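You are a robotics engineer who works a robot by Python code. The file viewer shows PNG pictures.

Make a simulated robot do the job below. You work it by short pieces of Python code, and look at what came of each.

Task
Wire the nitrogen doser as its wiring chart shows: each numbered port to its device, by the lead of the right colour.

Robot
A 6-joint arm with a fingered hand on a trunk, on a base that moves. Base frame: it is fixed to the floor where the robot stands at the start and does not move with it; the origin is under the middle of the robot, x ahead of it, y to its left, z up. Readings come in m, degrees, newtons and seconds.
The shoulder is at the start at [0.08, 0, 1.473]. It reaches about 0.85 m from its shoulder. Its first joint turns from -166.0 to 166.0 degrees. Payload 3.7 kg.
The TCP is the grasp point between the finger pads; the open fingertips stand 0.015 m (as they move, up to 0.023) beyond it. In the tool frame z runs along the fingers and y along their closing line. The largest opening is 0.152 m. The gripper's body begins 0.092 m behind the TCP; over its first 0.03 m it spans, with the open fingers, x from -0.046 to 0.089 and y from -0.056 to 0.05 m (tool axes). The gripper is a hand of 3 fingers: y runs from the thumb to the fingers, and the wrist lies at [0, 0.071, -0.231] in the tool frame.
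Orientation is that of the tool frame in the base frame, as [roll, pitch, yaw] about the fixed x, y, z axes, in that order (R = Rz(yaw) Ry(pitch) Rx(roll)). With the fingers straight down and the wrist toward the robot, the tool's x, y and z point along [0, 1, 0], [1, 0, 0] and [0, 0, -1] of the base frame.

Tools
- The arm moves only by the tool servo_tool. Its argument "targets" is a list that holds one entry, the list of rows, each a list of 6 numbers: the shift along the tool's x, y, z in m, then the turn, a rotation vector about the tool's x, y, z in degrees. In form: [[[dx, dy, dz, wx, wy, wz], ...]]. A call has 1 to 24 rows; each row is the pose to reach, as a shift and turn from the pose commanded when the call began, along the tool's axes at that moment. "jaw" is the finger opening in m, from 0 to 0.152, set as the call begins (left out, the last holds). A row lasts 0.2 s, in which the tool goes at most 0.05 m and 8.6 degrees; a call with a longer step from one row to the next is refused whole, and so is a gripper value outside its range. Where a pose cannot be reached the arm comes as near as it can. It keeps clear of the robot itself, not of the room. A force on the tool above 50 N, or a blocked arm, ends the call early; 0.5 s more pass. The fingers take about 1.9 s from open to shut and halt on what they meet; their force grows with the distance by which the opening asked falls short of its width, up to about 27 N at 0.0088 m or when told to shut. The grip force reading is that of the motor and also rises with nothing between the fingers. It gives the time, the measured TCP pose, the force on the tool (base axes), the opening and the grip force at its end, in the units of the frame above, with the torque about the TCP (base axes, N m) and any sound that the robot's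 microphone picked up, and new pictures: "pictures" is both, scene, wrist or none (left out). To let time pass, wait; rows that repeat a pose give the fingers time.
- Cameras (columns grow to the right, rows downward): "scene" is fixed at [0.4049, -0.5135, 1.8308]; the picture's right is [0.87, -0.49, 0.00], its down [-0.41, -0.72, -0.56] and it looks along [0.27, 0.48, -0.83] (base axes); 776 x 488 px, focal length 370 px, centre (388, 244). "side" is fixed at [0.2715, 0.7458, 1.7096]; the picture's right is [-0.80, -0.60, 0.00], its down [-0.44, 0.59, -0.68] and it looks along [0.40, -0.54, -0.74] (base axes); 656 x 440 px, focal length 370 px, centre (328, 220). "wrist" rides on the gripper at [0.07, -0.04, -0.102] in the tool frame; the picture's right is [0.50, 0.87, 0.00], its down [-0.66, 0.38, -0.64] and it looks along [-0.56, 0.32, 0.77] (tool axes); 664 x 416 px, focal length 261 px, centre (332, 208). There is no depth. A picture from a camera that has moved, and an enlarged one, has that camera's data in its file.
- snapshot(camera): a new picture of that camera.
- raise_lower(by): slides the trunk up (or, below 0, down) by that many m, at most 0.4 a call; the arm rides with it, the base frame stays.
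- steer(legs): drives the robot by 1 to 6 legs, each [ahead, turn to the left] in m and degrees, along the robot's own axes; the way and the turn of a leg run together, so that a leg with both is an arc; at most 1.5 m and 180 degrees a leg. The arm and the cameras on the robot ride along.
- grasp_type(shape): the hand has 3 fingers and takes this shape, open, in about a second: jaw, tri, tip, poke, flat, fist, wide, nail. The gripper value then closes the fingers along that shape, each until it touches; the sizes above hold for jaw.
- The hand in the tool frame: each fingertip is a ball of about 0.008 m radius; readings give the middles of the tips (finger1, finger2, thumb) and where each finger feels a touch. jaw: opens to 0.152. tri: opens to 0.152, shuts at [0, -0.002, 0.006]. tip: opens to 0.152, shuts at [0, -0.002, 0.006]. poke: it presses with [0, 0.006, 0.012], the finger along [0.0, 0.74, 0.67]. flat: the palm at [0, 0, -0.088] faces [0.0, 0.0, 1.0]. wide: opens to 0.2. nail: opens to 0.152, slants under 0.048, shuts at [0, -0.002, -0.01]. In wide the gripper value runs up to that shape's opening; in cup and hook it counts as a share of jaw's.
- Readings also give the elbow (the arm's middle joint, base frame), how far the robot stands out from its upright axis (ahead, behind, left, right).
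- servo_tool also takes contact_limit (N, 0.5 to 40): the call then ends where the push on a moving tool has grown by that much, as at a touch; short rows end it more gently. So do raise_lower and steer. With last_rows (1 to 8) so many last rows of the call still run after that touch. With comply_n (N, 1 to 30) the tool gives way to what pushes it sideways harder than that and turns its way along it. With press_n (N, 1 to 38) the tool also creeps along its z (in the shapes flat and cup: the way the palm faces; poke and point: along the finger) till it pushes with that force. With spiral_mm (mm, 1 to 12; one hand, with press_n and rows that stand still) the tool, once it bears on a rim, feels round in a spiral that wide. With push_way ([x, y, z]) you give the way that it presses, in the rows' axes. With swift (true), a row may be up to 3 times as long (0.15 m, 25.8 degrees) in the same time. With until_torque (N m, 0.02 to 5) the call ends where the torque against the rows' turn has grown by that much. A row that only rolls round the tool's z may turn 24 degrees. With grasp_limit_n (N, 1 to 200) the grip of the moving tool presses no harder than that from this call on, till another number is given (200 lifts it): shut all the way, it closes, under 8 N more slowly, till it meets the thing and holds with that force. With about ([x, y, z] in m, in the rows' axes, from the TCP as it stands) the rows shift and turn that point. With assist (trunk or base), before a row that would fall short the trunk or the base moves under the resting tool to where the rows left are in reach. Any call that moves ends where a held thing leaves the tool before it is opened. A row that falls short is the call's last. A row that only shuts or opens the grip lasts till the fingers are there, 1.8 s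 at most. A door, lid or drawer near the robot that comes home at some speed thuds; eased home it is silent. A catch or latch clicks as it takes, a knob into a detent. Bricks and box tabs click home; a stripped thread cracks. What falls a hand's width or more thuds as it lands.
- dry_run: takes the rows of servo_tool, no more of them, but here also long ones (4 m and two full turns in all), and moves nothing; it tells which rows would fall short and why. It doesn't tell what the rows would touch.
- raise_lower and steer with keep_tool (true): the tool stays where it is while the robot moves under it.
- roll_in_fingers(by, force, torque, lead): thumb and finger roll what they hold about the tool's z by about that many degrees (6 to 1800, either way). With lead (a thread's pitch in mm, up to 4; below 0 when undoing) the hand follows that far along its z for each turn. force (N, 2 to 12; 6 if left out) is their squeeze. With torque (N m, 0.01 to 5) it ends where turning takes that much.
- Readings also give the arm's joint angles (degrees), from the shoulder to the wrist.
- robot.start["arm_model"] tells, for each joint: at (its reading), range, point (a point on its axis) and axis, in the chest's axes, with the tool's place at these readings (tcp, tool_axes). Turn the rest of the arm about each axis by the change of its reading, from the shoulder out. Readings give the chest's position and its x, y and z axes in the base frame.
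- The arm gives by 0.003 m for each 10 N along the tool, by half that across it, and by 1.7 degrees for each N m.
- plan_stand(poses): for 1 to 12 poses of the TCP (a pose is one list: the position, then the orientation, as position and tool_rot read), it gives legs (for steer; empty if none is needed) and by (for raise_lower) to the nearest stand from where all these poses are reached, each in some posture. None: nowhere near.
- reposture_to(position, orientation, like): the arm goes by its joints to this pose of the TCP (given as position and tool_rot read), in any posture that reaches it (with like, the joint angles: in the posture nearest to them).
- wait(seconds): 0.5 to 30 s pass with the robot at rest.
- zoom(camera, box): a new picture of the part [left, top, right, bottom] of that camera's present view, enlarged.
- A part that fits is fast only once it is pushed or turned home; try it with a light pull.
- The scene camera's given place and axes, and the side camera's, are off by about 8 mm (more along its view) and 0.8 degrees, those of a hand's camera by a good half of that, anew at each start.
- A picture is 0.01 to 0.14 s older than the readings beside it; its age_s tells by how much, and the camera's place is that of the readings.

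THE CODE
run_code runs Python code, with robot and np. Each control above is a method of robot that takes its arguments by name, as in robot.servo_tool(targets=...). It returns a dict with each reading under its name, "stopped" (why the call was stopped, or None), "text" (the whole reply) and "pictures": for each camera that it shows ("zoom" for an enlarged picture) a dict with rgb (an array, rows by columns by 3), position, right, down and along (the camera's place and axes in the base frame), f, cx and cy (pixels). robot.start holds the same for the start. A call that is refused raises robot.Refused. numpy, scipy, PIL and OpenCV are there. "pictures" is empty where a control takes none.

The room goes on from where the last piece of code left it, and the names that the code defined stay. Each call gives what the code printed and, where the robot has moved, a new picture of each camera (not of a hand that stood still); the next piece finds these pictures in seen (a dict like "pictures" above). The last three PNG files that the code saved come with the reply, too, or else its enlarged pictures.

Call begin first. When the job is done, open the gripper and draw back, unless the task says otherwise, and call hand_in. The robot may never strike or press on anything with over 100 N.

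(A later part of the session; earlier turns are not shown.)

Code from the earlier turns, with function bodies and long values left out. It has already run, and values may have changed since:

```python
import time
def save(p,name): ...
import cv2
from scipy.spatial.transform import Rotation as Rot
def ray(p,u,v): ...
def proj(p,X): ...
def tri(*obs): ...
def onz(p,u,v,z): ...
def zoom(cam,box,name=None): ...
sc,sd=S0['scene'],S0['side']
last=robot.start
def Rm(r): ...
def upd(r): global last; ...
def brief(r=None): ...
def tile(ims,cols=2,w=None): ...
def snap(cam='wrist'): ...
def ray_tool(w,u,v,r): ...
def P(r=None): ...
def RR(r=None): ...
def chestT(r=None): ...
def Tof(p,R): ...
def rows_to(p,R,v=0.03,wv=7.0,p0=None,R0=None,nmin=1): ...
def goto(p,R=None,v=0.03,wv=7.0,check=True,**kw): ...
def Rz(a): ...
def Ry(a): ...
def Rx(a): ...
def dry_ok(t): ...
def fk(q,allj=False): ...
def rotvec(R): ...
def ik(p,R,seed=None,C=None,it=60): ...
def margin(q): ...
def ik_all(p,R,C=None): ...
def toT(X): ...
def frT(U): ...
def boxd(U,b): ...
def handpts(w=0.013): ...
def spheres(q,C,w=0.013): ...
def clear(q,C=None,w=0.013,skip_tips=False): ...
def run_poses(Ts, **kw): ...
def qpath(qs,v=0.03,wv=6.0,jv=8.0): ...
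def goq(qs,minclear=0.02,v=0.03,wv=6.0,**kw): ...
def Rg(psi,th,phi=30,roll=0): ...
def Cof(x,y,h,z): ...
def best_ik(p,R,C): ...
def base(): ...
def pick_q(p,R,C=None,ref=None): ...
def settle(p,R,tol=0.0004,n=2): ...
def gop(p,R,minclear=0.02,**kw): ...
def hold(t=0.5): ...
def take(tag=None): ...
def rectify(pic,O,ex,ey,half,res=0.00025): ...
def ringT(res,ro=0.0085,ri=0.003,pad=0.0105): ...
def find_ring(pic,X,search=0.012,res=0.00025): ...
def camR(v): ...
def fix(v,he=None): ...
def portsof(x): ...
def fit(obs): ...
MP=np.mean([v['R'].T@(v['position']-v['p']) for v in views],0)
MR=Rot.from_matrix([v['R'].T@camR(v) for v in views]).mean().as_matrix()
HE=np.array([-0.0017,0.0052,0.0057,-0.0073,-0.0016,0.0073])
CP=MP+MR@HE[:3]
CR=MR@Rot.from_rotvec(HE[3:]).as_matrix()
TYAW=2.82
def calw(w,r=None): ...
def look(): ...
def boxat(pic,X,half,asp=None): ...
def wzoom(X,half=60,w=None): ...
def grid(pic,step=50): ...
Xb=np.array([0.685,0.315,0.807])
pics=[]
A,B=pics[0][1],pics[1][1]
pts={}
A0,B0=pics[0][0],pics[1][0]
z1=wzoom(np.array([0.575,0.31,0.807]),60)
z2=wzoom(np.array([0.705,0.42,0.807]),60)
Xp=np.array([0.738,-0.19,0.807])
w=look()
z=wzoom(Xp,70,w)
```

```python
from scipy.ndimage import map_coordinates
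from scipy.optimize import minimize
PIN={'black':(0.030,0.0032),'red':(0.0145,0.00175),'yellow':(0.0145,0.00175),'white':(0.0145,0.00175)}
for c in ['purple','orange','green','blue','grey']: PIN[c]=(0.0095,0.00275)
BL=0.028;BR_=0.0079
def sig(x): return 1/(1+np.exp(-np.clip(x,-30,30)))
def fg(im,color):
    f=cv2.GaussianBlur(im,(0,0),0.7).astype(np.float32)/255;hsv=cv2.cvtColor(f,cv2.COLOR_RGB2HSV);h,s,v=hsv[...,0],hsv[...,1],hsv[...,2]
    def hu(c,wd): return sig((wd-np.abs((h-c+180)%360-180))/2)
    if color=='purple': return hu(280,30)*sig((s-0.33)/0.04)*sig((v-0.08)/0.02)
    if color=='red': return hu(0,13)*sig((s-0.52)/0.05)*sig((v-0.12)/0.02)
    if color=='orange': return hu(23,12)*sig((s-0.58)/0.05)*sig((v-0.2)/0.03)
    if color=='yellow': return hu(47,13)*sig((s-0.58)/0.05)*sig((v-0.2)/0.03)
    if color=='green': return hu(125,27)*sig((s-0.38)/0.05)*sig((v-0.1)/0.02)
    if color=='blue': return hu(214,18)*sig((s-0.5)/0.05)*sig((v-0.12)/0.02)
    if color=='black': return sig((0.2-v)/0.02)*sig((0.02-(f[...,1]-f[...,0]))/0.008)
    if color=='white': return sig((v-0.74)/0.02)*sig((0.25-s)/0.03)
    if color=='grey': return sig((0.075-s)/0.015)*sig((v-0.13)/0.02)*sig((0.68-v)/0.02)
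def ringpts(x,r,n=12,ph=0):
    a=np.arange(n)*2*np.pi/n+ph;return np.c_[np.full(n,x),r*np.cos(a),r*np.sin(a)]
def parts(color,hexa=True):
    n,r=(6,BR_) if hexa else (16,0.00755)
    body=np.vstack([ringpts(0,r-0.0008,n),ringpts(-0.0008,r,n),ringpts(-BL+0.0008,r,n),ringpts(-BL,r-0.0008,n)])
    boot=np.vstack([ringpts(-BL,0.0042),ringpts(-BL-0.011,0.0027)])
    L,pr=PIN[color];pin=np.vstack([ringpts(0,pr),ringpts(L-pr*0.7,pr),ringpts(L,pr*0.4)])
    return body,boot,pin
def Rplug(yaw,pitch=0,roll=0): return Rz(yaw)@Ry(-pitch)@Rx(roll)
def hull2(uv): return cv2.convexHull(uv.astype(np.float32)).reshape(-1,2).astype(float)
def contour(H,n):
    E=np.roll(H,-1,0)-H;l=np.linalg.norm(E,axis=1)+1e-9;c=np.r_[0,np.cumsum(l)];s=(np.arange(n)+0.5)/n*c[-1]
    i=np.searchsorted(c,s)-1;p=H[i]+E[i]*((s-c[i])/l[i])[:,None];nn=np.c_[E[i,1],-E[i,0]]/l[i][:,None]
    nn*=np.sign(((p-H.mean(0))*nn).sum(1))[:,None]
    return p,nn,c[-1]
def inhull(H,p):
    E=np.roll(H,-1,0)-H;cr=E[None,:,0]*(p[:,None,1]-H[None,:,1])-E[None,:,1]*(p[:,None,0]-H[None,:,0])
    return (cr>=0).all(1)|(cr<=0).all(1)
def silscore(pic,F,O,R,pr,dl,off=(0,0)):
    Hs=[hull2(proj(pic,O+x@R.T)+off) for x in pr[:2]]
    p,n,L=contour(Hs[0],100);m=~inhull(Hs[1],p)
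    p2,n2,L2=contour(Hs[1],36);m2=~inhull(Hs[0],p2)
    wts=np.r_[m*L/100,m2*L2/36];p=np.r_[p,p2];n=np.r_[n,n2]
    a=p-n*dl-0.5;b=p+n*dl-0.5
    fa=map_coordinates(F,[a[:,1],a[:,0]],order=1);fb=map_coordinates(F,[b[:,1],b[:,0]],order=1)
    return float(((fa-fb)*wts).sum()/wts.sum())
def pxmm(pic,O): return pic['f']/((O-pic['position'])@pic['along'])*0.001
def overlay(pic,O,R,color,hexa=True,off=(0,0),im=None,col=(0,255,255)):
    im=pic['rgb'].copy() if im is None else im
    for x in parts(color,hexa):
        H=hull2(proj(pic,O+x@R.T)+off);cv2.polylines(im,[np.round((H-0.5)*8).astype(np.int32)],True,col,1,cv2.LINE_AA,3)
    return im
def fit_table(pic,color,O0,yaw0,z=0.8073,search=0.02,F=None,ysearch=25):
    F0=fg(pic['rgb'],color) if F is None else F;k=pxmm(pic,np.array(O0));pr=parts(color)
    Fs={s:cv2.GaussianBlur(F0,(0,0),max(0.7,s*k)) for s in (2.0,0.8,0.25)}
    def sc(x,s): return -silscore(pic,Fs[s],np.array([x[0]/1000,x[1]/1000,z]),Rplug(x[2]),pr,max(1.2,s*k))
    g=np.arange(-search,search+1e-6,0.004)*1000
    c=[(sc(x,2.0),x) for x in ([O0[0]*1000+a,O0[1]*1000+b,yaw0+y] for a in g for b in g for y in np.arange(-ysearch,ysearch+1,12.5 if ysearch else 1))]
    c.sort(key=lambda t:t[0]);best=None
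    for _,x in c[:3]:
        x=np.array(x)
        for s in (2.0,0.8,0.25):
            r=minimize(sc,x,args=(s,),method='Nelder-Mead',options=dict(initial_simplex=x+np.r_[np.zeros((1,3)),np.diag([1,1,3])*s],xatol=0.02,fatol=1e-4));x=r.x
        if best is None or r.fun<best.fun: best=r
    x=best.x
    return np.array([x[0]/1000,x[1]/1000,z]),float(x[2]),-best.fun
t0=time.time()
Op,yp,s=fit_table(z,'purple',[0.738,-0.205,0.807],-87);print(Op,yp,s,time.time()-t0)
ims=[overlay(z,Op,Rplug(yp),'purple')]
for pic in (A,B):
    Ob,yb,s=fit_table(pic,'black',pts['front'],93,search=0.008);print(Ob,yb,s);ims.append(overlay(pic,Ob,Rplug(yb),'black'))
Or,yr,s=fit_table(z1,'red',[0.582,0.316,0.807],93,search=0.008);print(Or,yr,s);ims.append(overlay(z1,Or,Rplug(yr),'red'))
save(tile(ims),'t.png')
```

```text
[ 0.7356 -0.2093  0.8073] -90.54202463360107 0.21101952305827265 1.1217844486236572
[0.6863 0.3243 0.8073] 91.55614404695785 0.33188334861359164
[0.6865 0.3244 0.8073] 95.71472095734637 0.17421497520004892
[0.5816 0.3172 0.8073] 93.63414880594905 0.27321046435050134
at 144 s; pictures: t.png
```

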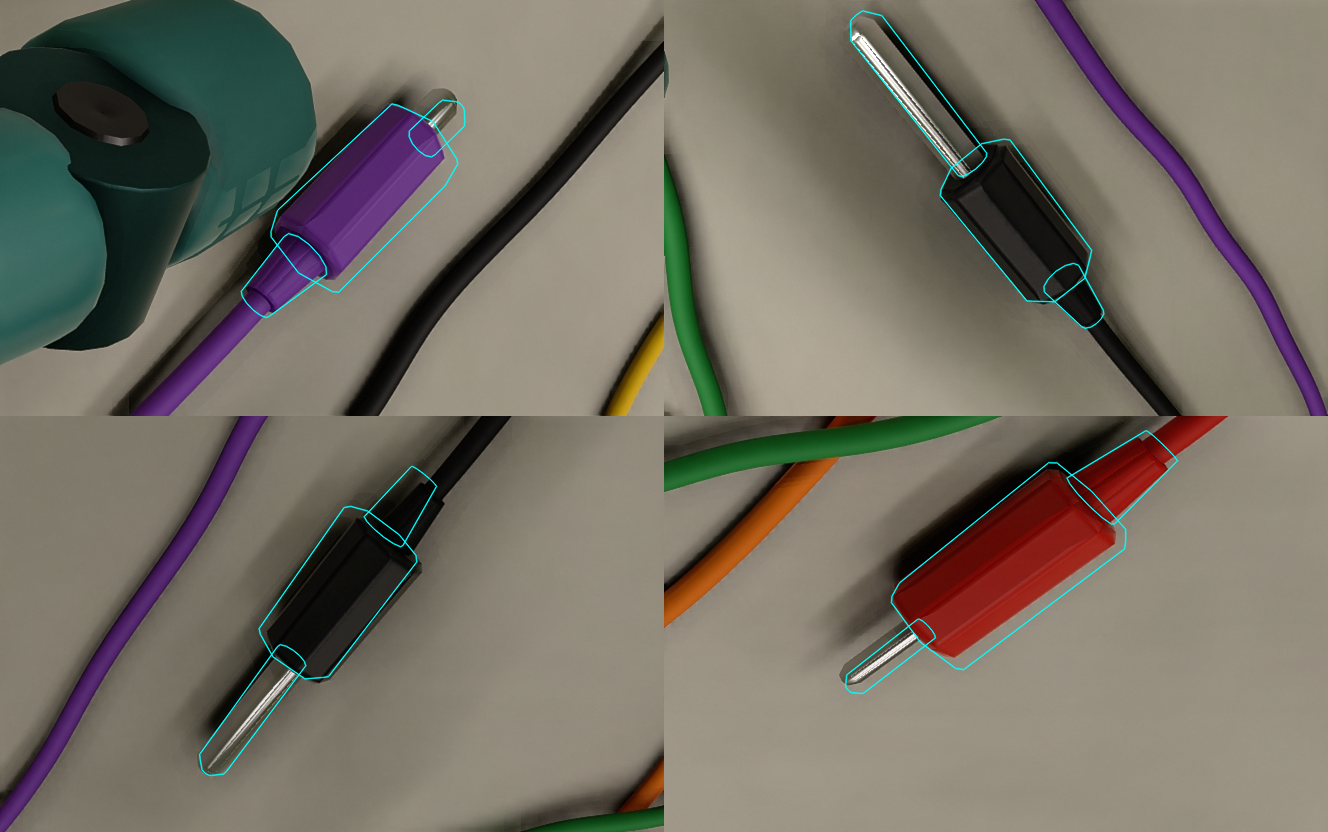

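```python
DIM=dict(L=0.027,r=0.007,bl=0.011,b0=0.0038,b1=0.0026,ch=0.0007)
def parts(color,hexa=True,D=None):
    D=D or DIM;L,r,ch=D['L'],D['r'],D['ch']
    n,r=(6,r) if hexa else (16,r*0.955)
    body=np.vstack([ringpts(0,r-ch,n),ringpts(-ch,r,n),ringpts(-L+ch,r,n),ringpts(-L,r-ch,n)])
    boot=np.vstack([ringpts(-L,D['b0']),ringpts(-L-D['bl'],D['b1'])])
    Lp,pr=PIN[color];pin=np.vstack([ringpts(0,pr),ringpts(Lp-pr*0.7,pr),ringpts(Lp,pr*0.4)])
    return body,boot,pin
ims=[]
for pic,color,O,y in [(z,'purple',Op+[0.001,0,0],-87),(z1,'red',Or,93),(z2,'purple',None,93),(A,'black',Ob,93)]:
    if O is None: O,y,s=fit_table(pic,color,[0.705,0.435,0.807],93)
    F0=fg(pic['rgb'],color);k=pxmm(pic,O)
    x=np.array([O[0]*1000,O[1]*1000,y,27,7,3.8,2.6,0])
    for s in (1.0,0.5,0.25,0.25):
        F=cv2.GaussianBlur(F0,(0,0),max(0.7,s*k))
        def sc_(x):
            D=dict(DIM,L=x[3]/1000,r=x[4]/1000,b0=x[5]/1000,b1=x[6]/1000)
            return -silscore(pic,F,np.array([x[0]/1000,x[1]/1000,0.8065]),Rplug(x[2],0,x[7]),parts(color,True,D),max(1.2,s*k))
        r=minimize(sc_,x,method='Nelder-Mead',options=dict(initial_simplex=x+np.r_[np.zeros((1,8)),np.diag([1,1,3,1,.5,.3,.3,5])*s],xatol=0.02,fatol=1e-4,maxfev=1500));x=r.x
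    print(color,x,-r.fun)
    D0=DIM;DIM=dict(DIM,L=x[3]/1000,r=x[4]/1000,b0=x[5]/1000,b1=x[6]/1000)
    ims.append(overlay(pic,np.array([x[0]/1000,x[1]/1000,0.8065]),Rplug(x[2],0,x[7]),color));DIM=D0
save(tile(ims),'t.png')
```

```text
purple [ 737.1346 -209.3353  -87.5884   27.1801    6.7108    4.1747    2.4887    3.9086] 0.5853857990128609
red [582.4442 317.5753  91.4122  27.5745   6.6207   4.2296   2.6768  -9.2528] 0.5782500020486795
purple [707.088  439.9298  92.9533  28.5554   6.2445   4.4305   2.2997   0.2346] 0.5198376983453586
black [686.4272 322.9317  91.5146  26.476    8.4578   4.7806   2.6736 -13.1638] 0.38673624815671054
at 144 s; pictures: t.png
```

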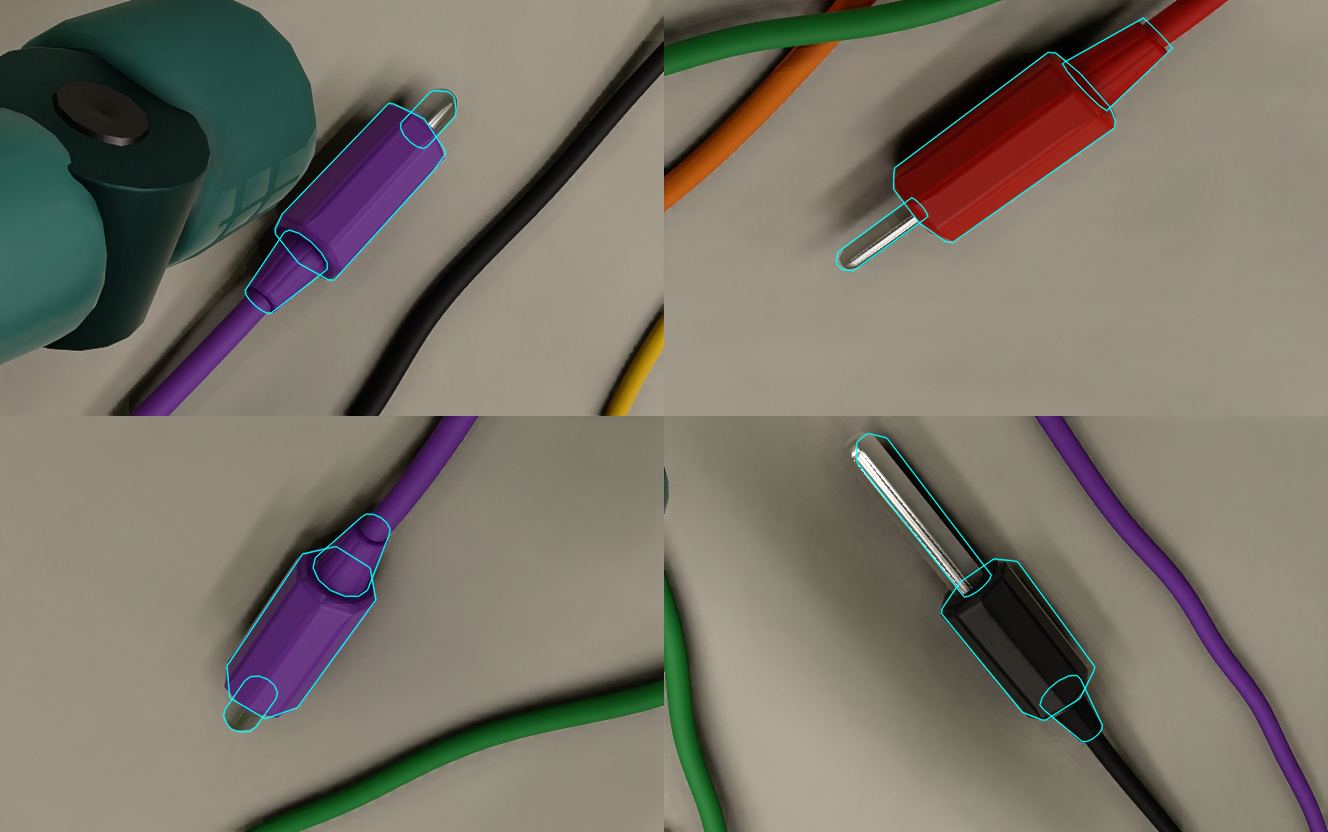

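```python
DIM=dict(L=0.028,r=0.0067,bl=0.011,b0=0.0042,b1=0.0025,ch=0.0007)
ZT=0.80
def ephi(phi): return np.array([np.cos(np.radians(phi)),np.sin(np.radians(phi)),0])
def tips(r=None):
    r=r or last;return P(r)+np.array(r['fingertips'])@RR(r).T
def pinch_pose(O,yaw,th,s,w,h,phi=30):
    R=Rg(yaw,th,phi);mid=-0.5*(0.008+w/2)*ephi(phi)+[0,0,0.006]
    M=np.array(O)-s*(Rz(yaw)@[1,0,0]);M[2]=ZT+h
    return M-R@mid,R
def jaw(w,n=2,**kw): return upd(robot.servo_tool(targets=[[[0]*6]*n],jaw=float(w),**kw))
def rel(d,n=1,rep=1,**kw):
    dt=RR().T@np.array(d,float);rows=[list(map(float,np.r_[dt*(k+1)/n,0,0,0])) for k in range(n)];rows+=rows[-1:]*rep
    r=upd(robot.servo_tool(targets=[rows],**kw))
    return r
Op,yp,s=fit_table(z,'purple',[0.737,-0.209,0.807],-87,z=0.806,search=0.004);print(Op,yp,s)
upd(robot.grasp_type(shape='tri'));jaw(0.026);print(last['fingertips'],last['gripper_width'])
p,R=pinch_pose(Op,yp,50,0.022,0.026,0.008+0.015)
goto(p,R,v=0.02);settle(p,R);hold()
w=look();z=wzoom(Op-0.012*(Rz(yp)@[1,0,0]),70,w)
Op,yp,s=fit_table(z,'purple',Op,yp,z=0.806,search=0.004,ysearch=0);print(Op,yp,s)
print((tips()-Op)@Rz(yp))
save(tile([overlay(z,Op,Rplug(yp),'purple'),zoom('scene',boxat(sc,Op,45))]),'t.png')
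```

```text
[ 0.737  -0.2098  0.806 ] -87.59358891670522 0.5159089090487687
[[0.0076, 0.005, 0.0005], [-0.0084, 0.0037, 0.0013], [0.0002, -0.0119, 0.0021]] 0.0224
[ 0.7371 -0.2096  0.806 ] -88.45510447808053 0.37552574020623675
[[-0.0018  0.0017  0.0406]
 [-0.022  -0.0166  0.0173]
 [-0.0215  0.0183  0.0176]]
at 150 s; pictures: scene, wrist, side, t.png
```

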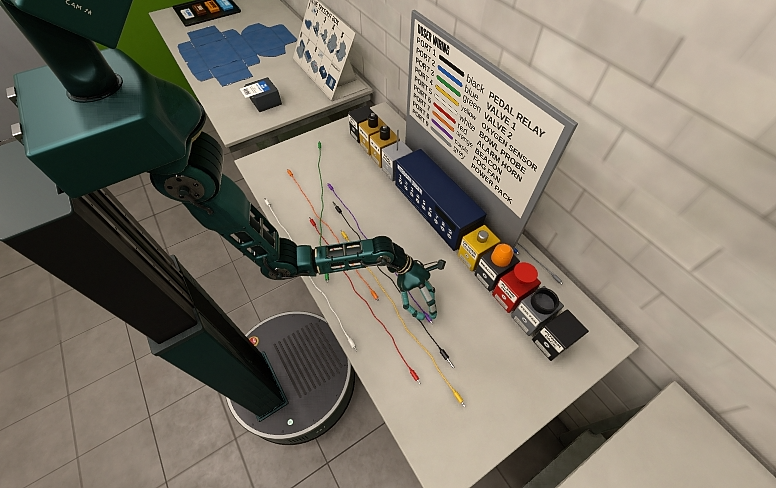

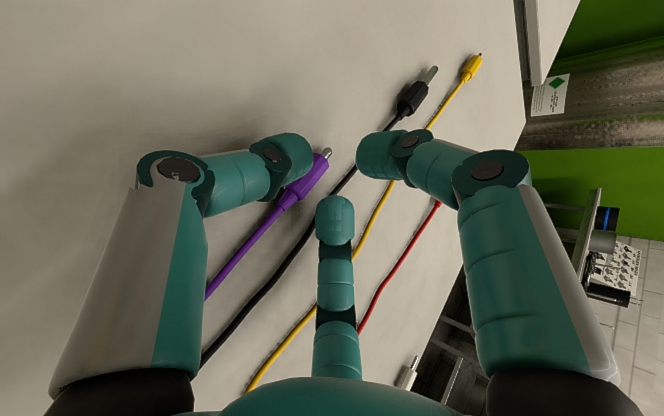

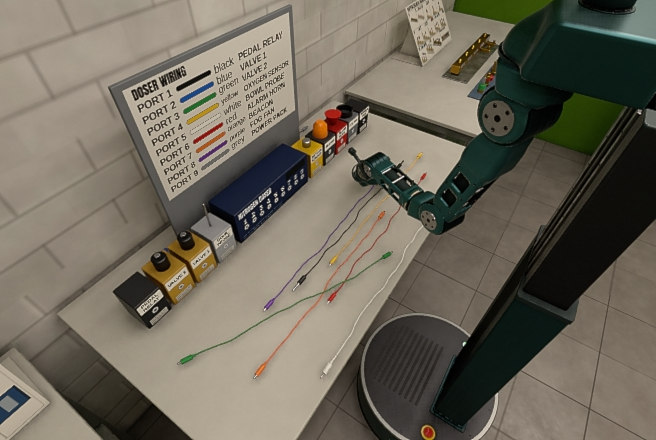

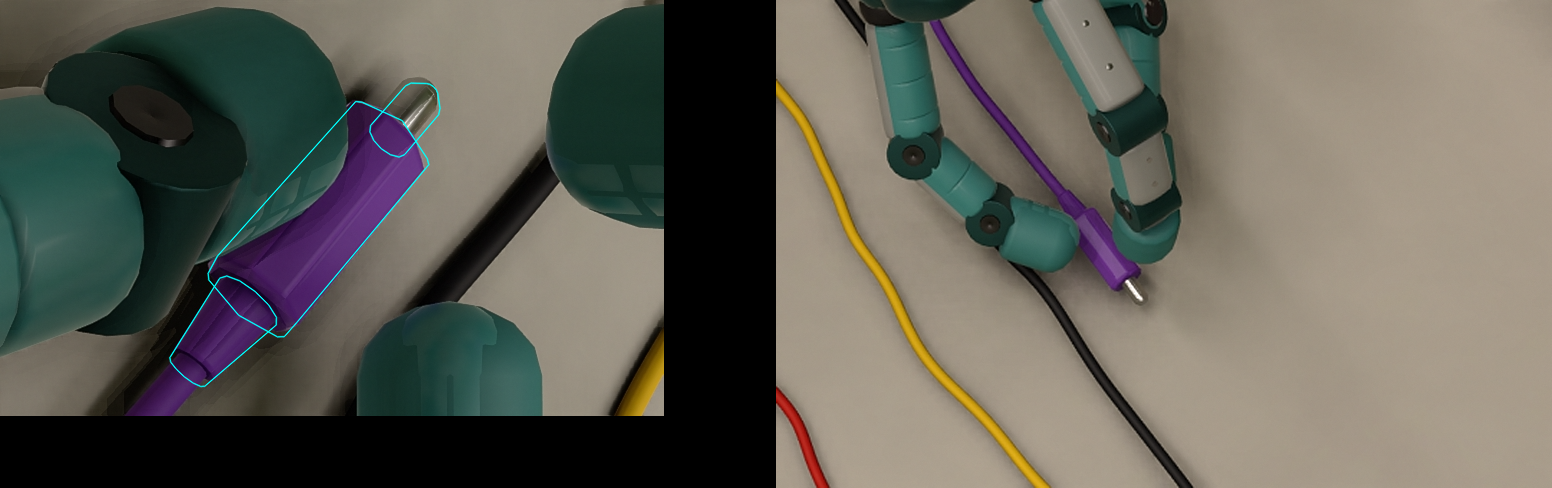

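```python
r=rel([0,0,-0.020],n=10,rep=0,contact_limit=2.0);print(r['text'])
hold();brief();print((tips()-Op)@Rz(yp), tips()[:,2])
w=look();z=wzoom(Op-0.012*(Rz(yp)@[1,0,0]),70,w)
save(tile([overlay(z,Op,Rplug(yp),'purple'),zoom('scene',boxat(sc,Op,45))]),'t.png')
```

```text
t: 152.2
position: [0.738, -0.1898, 0.8218]
tool_rot: [149.1, -41.3, -45.5]
contact_force: [-0.5, -0.3, 1.4]
moment: [-0.02, 0.01, 0.01]
gripper_width: 0.0272
gripper_force: 0.0
shape: tri
fingertips: [[0.0177, 0.0094, 0.0062], [-0.0182, 0.0094, 0.0056], [0.0001, -0.0204, 0.0061]]
touch: [-, -, [-0.0046, -0.023, 0.0158]]
joint angles: [24.4, 7.9, 0.0, 80.9, -9.9, -47.6, 114.9]
elbow: [0.4265, 0.0569, 1.0386]
joints allow a turn about the tool's z of: [30.0, -140.0]
trunk travel left (down, up): [-0.732, 0.108]
robot x, y, heading: [0.27, 0.0776, 3.2]
stands out: [0.549, 0.268, 0.304, 0.326]
chest position: [0.2705, 0.079, 1.3718]
chest axes: [[0.9983, 0.0577, 0.0], [-0.0577, 0.9983, 0.0001], [0.0, -0.0001, 1.0]]
stopped in row 9: the force on the tool changed by as much as was asked; the commanded pose now lies on the row's line, as far along as the tool got
t 152.7 p [ 0.738  -0.1896  0.8221] rot [149.1, -41.3, -45.5] F [-1.2, 0.4, 0.4] M [0.06, -0.03, 0.01] w 0.026 gf 0.0 q [24.3, 7.9, 0.0, 80.9, -9.9, -47.6, 115.0] stop None
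[[-0.0023  0.0025  0.0274]
 [-0.0225 -0.0159  0.0041]
 [-0.0221  0.019   0.0044]] [0.8334 0.8101 0.8104]
at 153 s; pictures: scene, wrist, side, t.png
```

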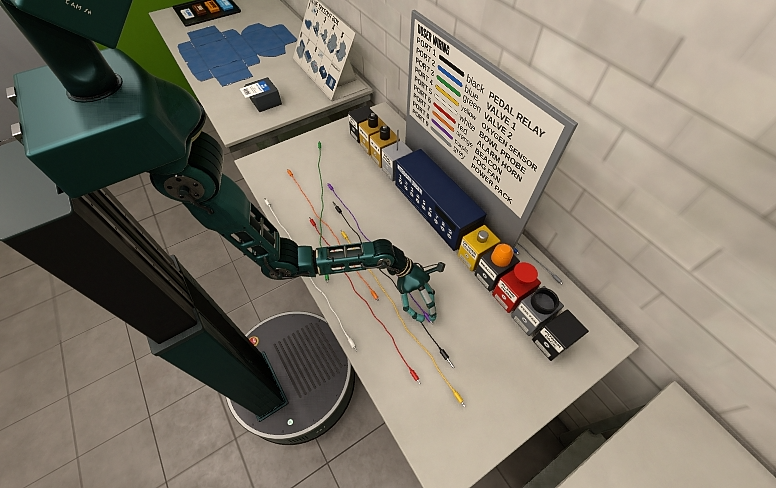

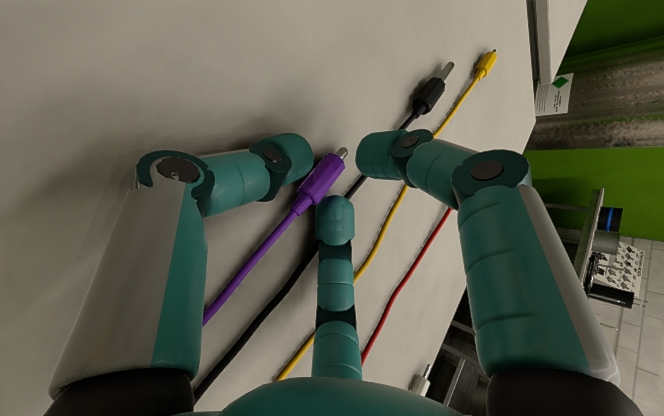

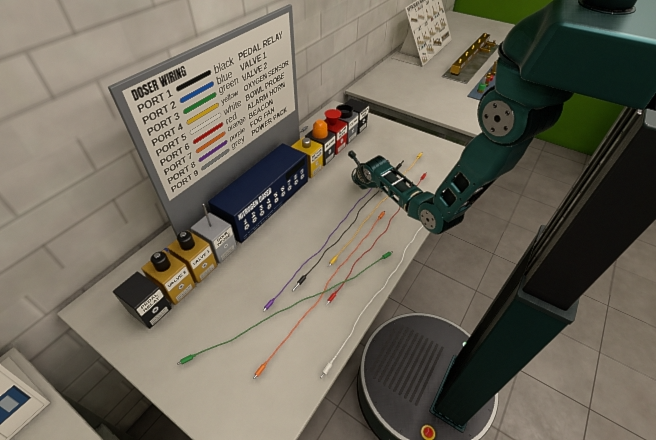

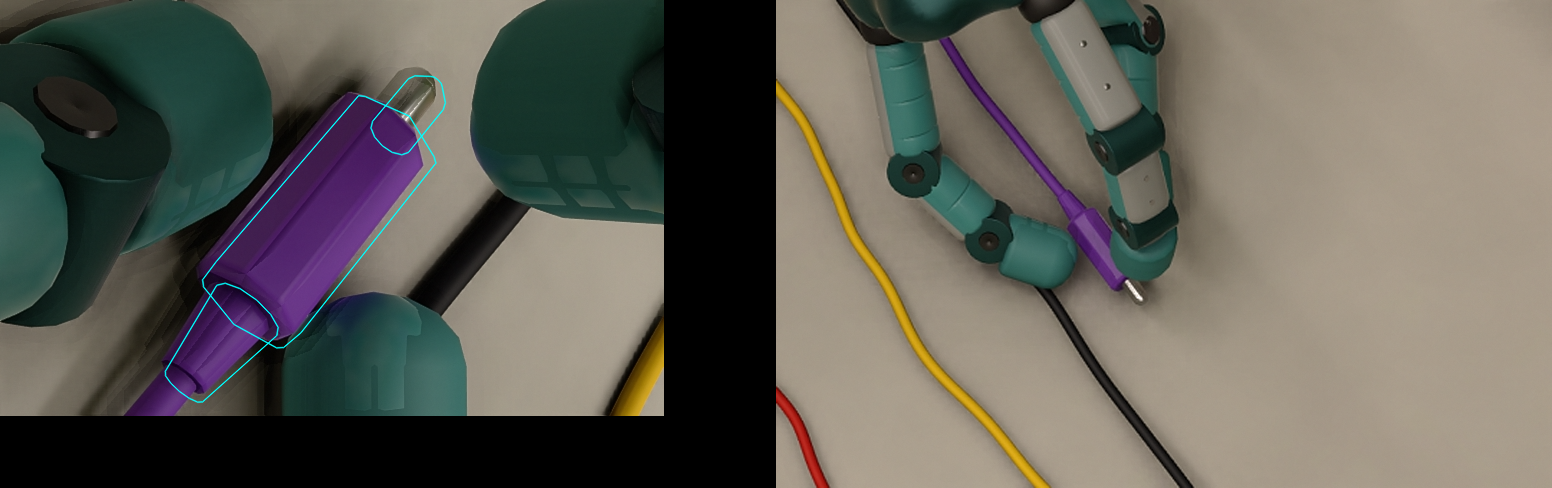

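```python
def show(O,yaw): 
    print('w',last['gripper_width'],'gf',last['gripper_force'],'F',last['contact_force'],'touch',last.get('touch'));print(np.round((tips()-O)@Rz(yaw)*1000,1).tolist())
r=rel([-0.001,0,-0.0008],n=2,rep=3,jaw=0.021);hold();show(Op,yp)
r=rel([0,0,-0.0004],n=2,rep=3,jaw=0.016,grasp_limit_n=10);hold();show(Op,yp)
w=look();z=wzoom(Op-0.012*(Rz(yp)@[1,0,0]),70,w);i1=[overlay(z,Op,Rplug(yp),'purple'),zoom('scene',boxat(sc,Op,45))]
r=jaw(0.012,4);hold();show(Op,yp)
w=look();z=wzoom(Op-0.012*(Rz(yp)@[1,0,0]),70,w)
save(tile(i1+[overlay(z,Op,Rplug(yp),'purple'),zoom('scene',boxat(sc,Op,45))]),'t.png')
```

```text
w 0.0213 gf 0.0 F [-0.5, -0.5, 1.3] touch [None, None, [-0.0054, -0.0193, 0.0151]]
[[-3.5, 0.5, 26.2], [-20.5, -15.7, 4.2], [-20.9, 15.9, 4.5]]
w 0.0144 gf 0.8 F [0.2, 0.9, 0.8] touch [None, [-0.0104, -0.0001, 0.0071], [-0.0047, -0.01, 0.008]]
[[-7.6, 1.3, 21.6], [-20.3, -12.4, 5.4], [-20.4, 12.6, 5.3]]
w 0.0122 gf 2.9 F [0.7, 0.4, 0.9] touch [None, [-0.0095, 0.0001, 0.0076], [-0.0051, -0.0094, 0.0068]]
[[-11.0, 0.2, 19.0], [-20.4, -11.4, 6.6], [-20.0, 11.9, 5.6]]
at 160 s; pictures: scene, wrist, side, t.png
```

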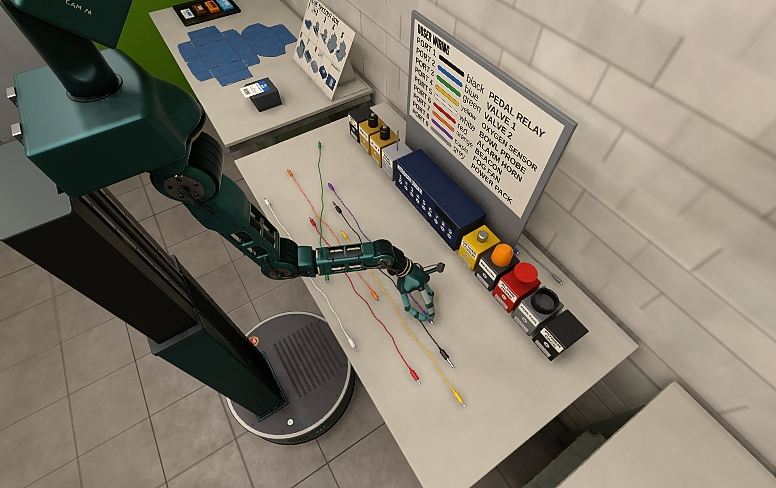

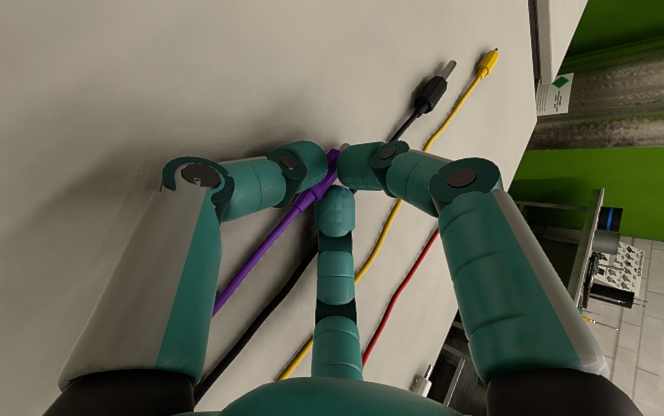

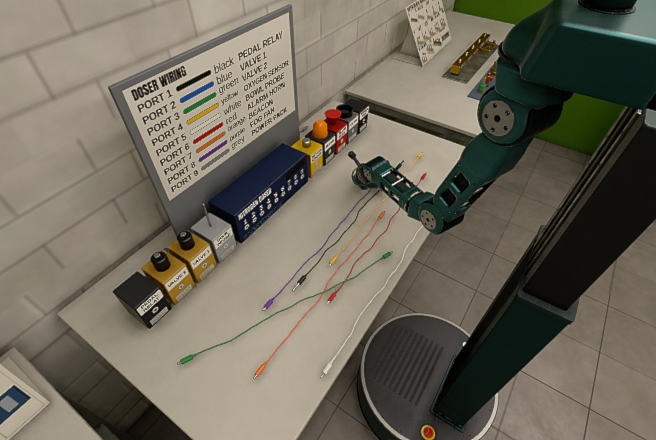

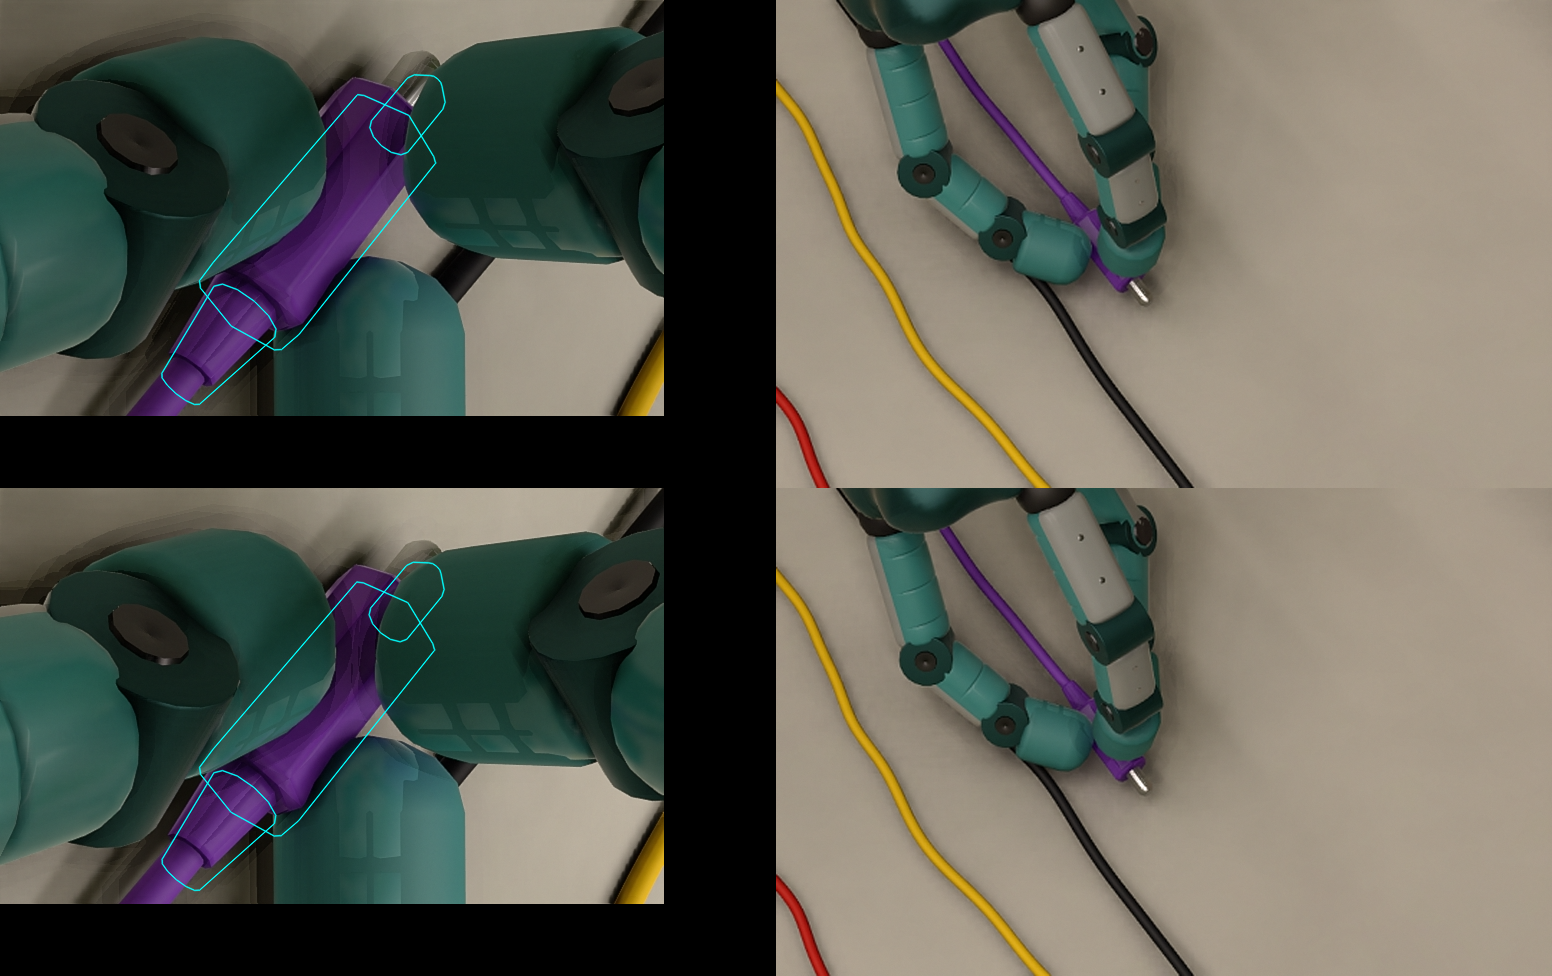

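```python
ims=[]
def both(X,h1=70,h2=45):
    w=look();return [wzoom(X,h1,w),zoom('scene',boxat(sc,X,h2))]
r=rel([0,0,0.025],n=5);hold();print(r['stopped']);show(Op,yp)
ims+=both(P())
r=jaw(0.008,4);hold();show(Op,yp);ims+=both(P())
save(tile(ims),'t.png')
```

```text
stopped in row 6: the held thing left the tool; the commanded pose is now the measured one
w 0.0119 gf 0.1 F [0.7, -0.3, -0.3] touch None
[[-5.7, 0.6, 41.8], [-20.6, -12.1, 27.4], [-21.4, 13.1, 26.3]]
w 0.0088 gf 0.1 F [-0.7, -0.3, 0.3] touch None
[[-7.6, 0.4, 41.2], [-19.2, -10.6, 26.5], [-19.5, 10.9, 26.7]]
at 164 s; pictures: scene, wrist, side, t.png
```

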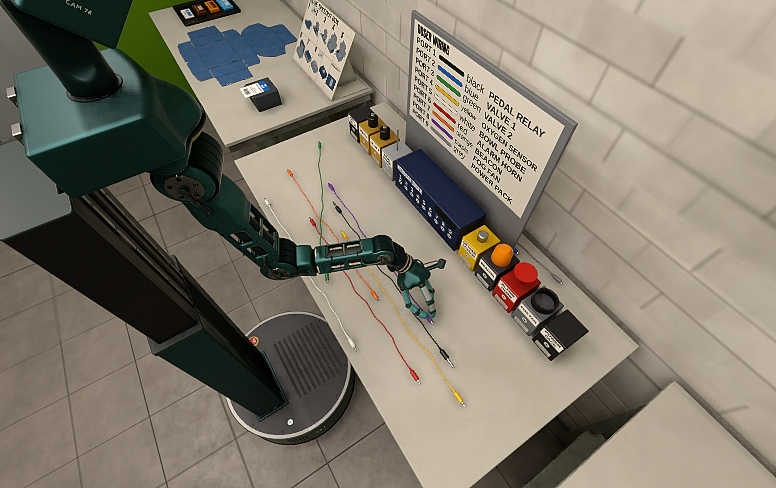

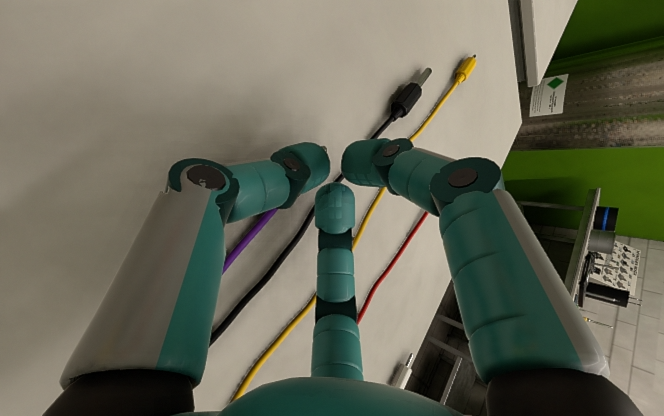

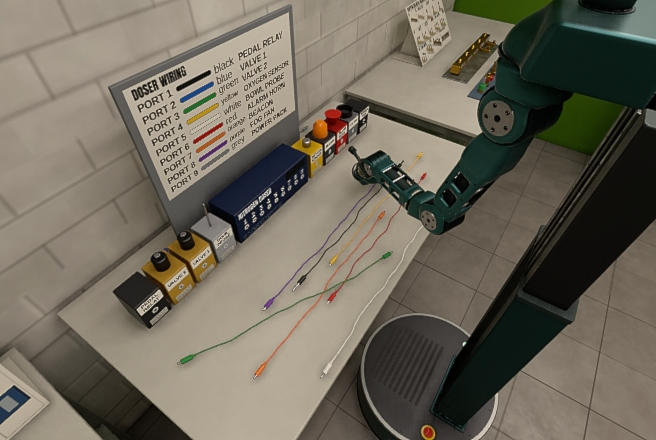

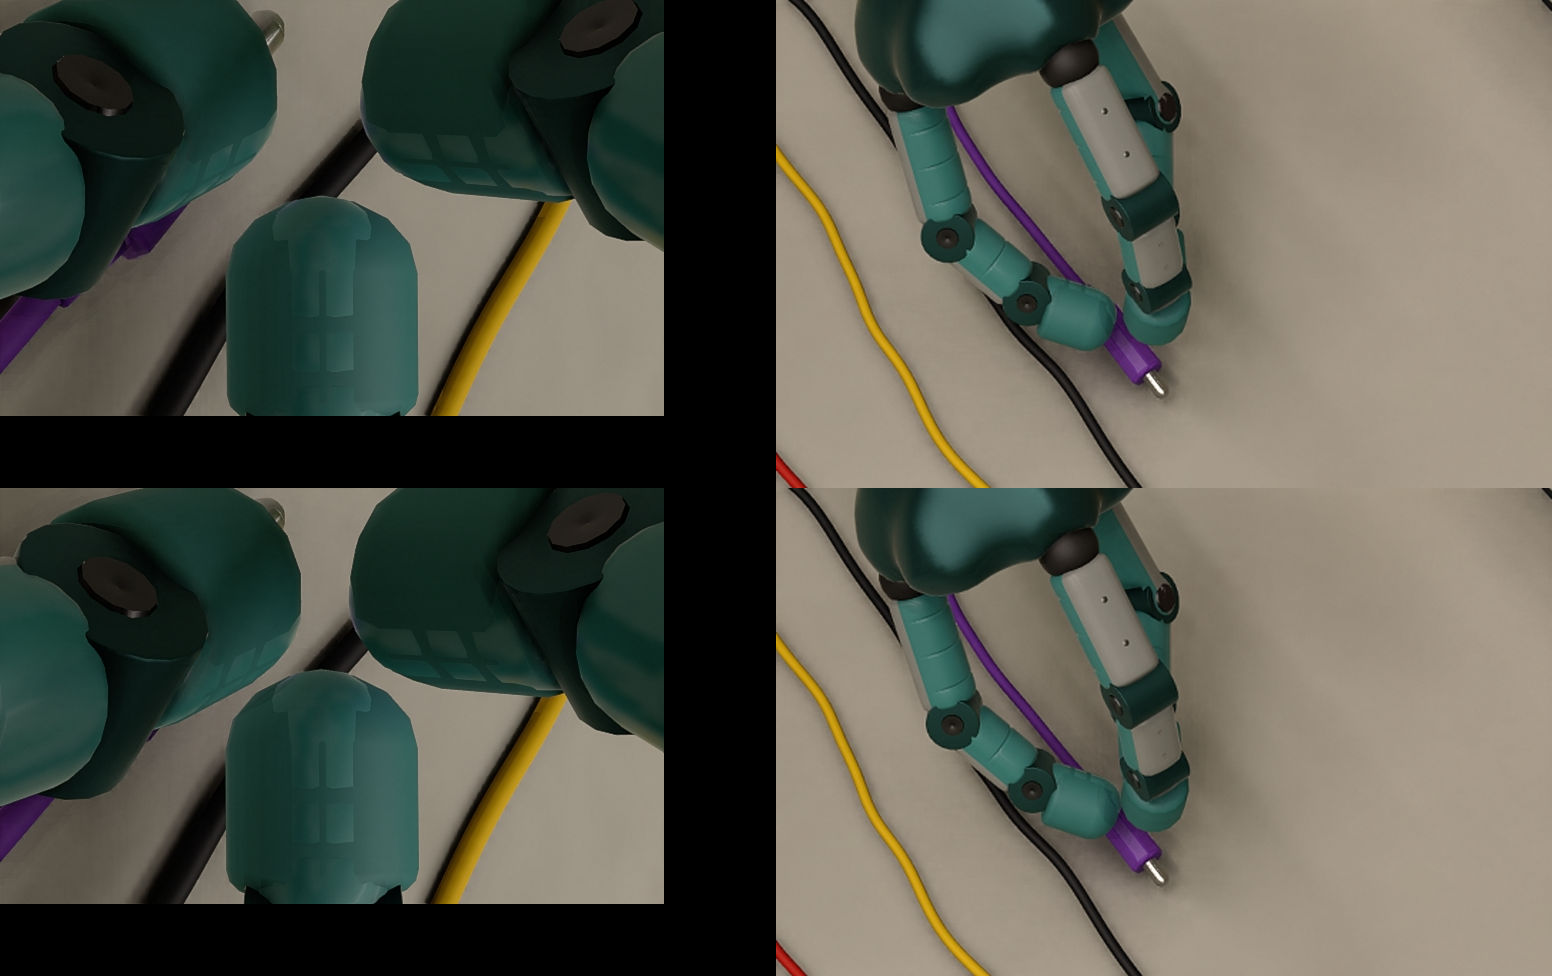

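```python
def side_idx(phi=30): return {30:[1,2],150:[0,2],270:[0,1]}[phi]
def find_on_table(color,O,yaw,search=0.006,half=70,ys=0):
    w=look();z=wzoom(np.array(O)-0.012*(Rz(yaw)@[1,0,0]),half,w)
    O,yaw,s=fit_table(z,color,O,yaw,z=0.806+(0.0005 if color=='black' else 0),search=search,ysearch=ys)
    return O,yaw,s,overlay(z,O,Rplug(yaw),color)
def touchdown(lim=2.0,d=0.02):
    r=rel([0,0,-d],n=int(np.ceil(d/0.002)),rep=0,contact_limit=lim)
    return r
jaw(0.022,3,grasp_limit_n=200)
p,R=pinch_pose(Op,yp,50,0.022,0.022,0.016);goto(p,R);hold()
Op,yp,s,im=find_on_table('purple',Op,yp);print(Op,yp,s)
p,R=pinch_pose(Op,yp,50,0.022,0.022,0.014);goto(p,R);hold();show(Op,yp)
touchdown(2.5,0.008);hold();show(Op,yp)
r=rel([0,0,-0.0015],n=2,rep=2,jaw=0.015);hold();show(Op,yp)
r=rel([0,0,-0.001],n=2,rep=2,jaw=0.008);hold();show(Op,yp)
ims=both(P())
save(tile(ims+[im]),'t.png')
```

```text
[ 0.7371 -0.2114  0.806 ] -87.21271476419105 0.39738744825655536
w 0.0222 gf 0.0 F [0.7, -0.4, 0.6] touch None
[[-3.1, -0.8, 30.4], [-23.3, -16.5, 8.1], [-22.0, 15.8, 8.1]]
w 0.0222 gf 0.1 F [-0.8, 0.1, 2.2] touch [None, None, [-0.005, -0.0208, 0.0158]]
[[-2.8, -1.7, 26.5], [-22.0, -19.4, 3.8], [-21.7, 14.9, 4.2]]
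w 0.0162 gf 3.0 F [-0.3, 0.2, 2.9] touch [None, [-0.0104, -0.0001, 0.0066], [-0.005, -0.0109, 0.0068]]
[[-8.4, -0.5, 21.8], [-20.9, -12.2, 5.4], [-20.8, 12.5, 4.6]]
w 0.0136 gf 18.3 F [-0.8, 0.6, 4.7] touch [None, [-0.008, 0.001, 0.0057], [-0.003, -0.0069, 0.0055]]
[[-19.5, -1.4, 14.9], [-21.2, -11.9, 5.6], [-20.6, 8.8, 6.6]]
at 173 s; pictures: scene, wrist, side, t.png
```

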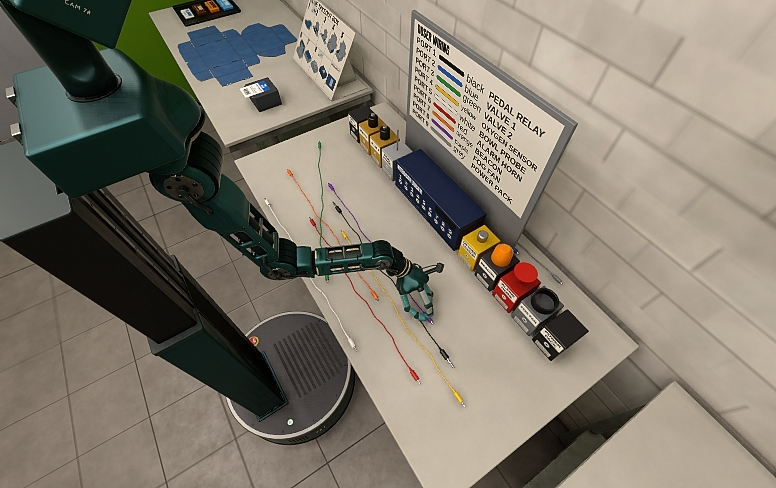

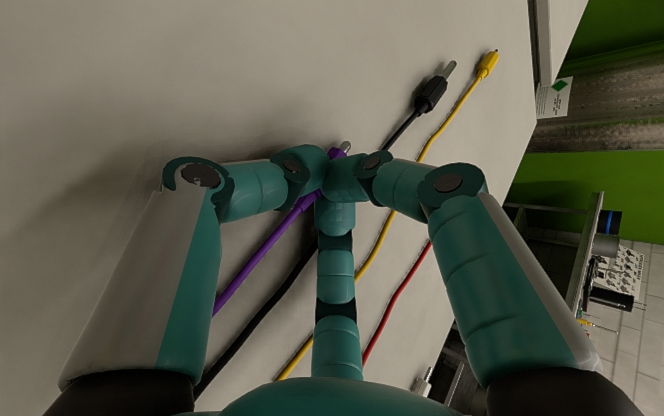

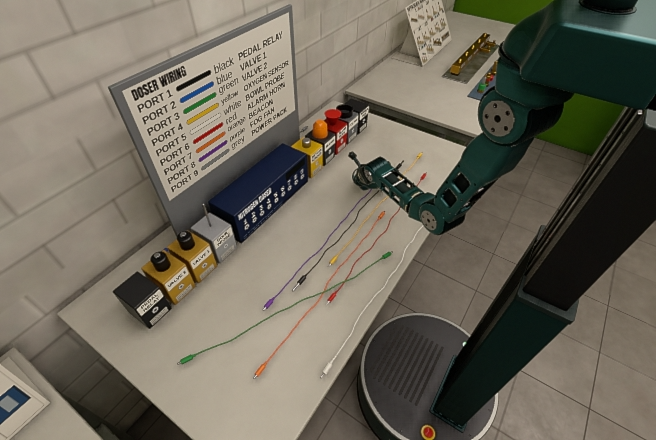

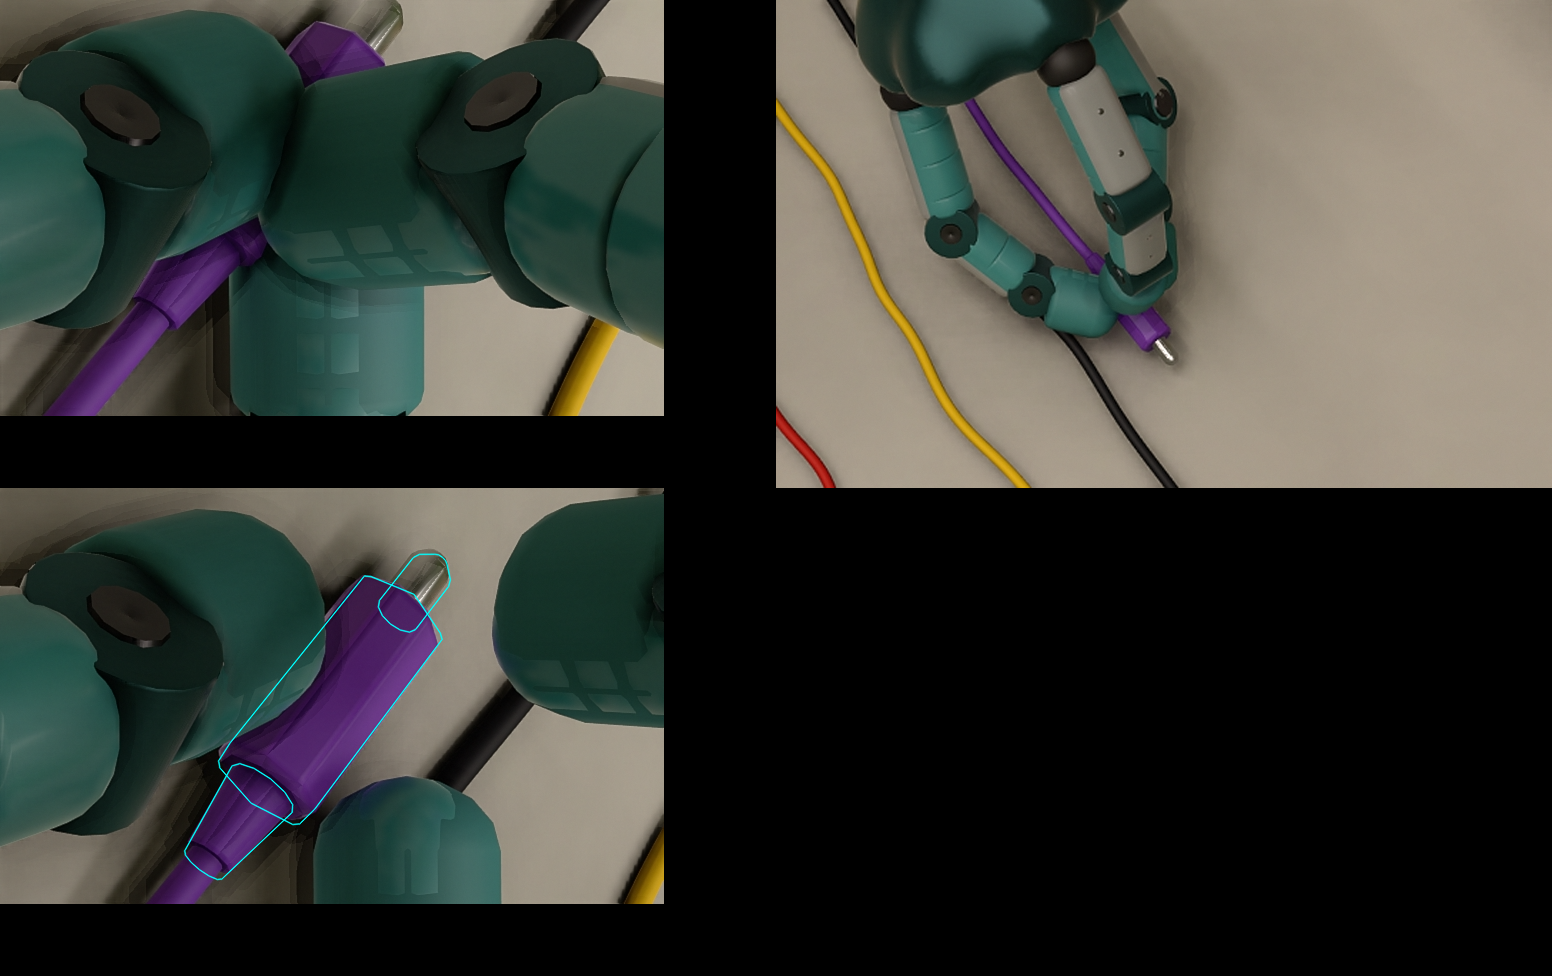

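```python
r=rel([0,0,0.006],n=4);hold();print(r['stopped']);show(Op,yp);ims=both(P())
r=rel([0,0,0.02],n=5);hold();print(r['stopped']);show(Op,yp);ims+=both(P())
save(tile(ims),'t.png')
```

```text
None
w 0.0144 gf 17.9 F [0.2, -1.0, -0.6] touch [None, [-0.0068, 0.0007, 0.0055], [-0.0031, -0.0079, 0.0051]]
[[-20.6, -0.6, 18.2], [-22.4, -11.2, 8.9], [-21.7, 9.5, 9.9]]
None
w 0.0144 gf 17.7 F [-0.3, -1.1, -0.2] touch [None, [-0.0064, 0.0009, 0.0047], [-0.0038, -0.007, 0.0044]]
[[-19.3, -2.9, 40.5], [-21.1, -13.4, 31.2], [-20.4, 7.2, 32.2]]
at 176 s; pictures: scene, wrist, side, t.png
```

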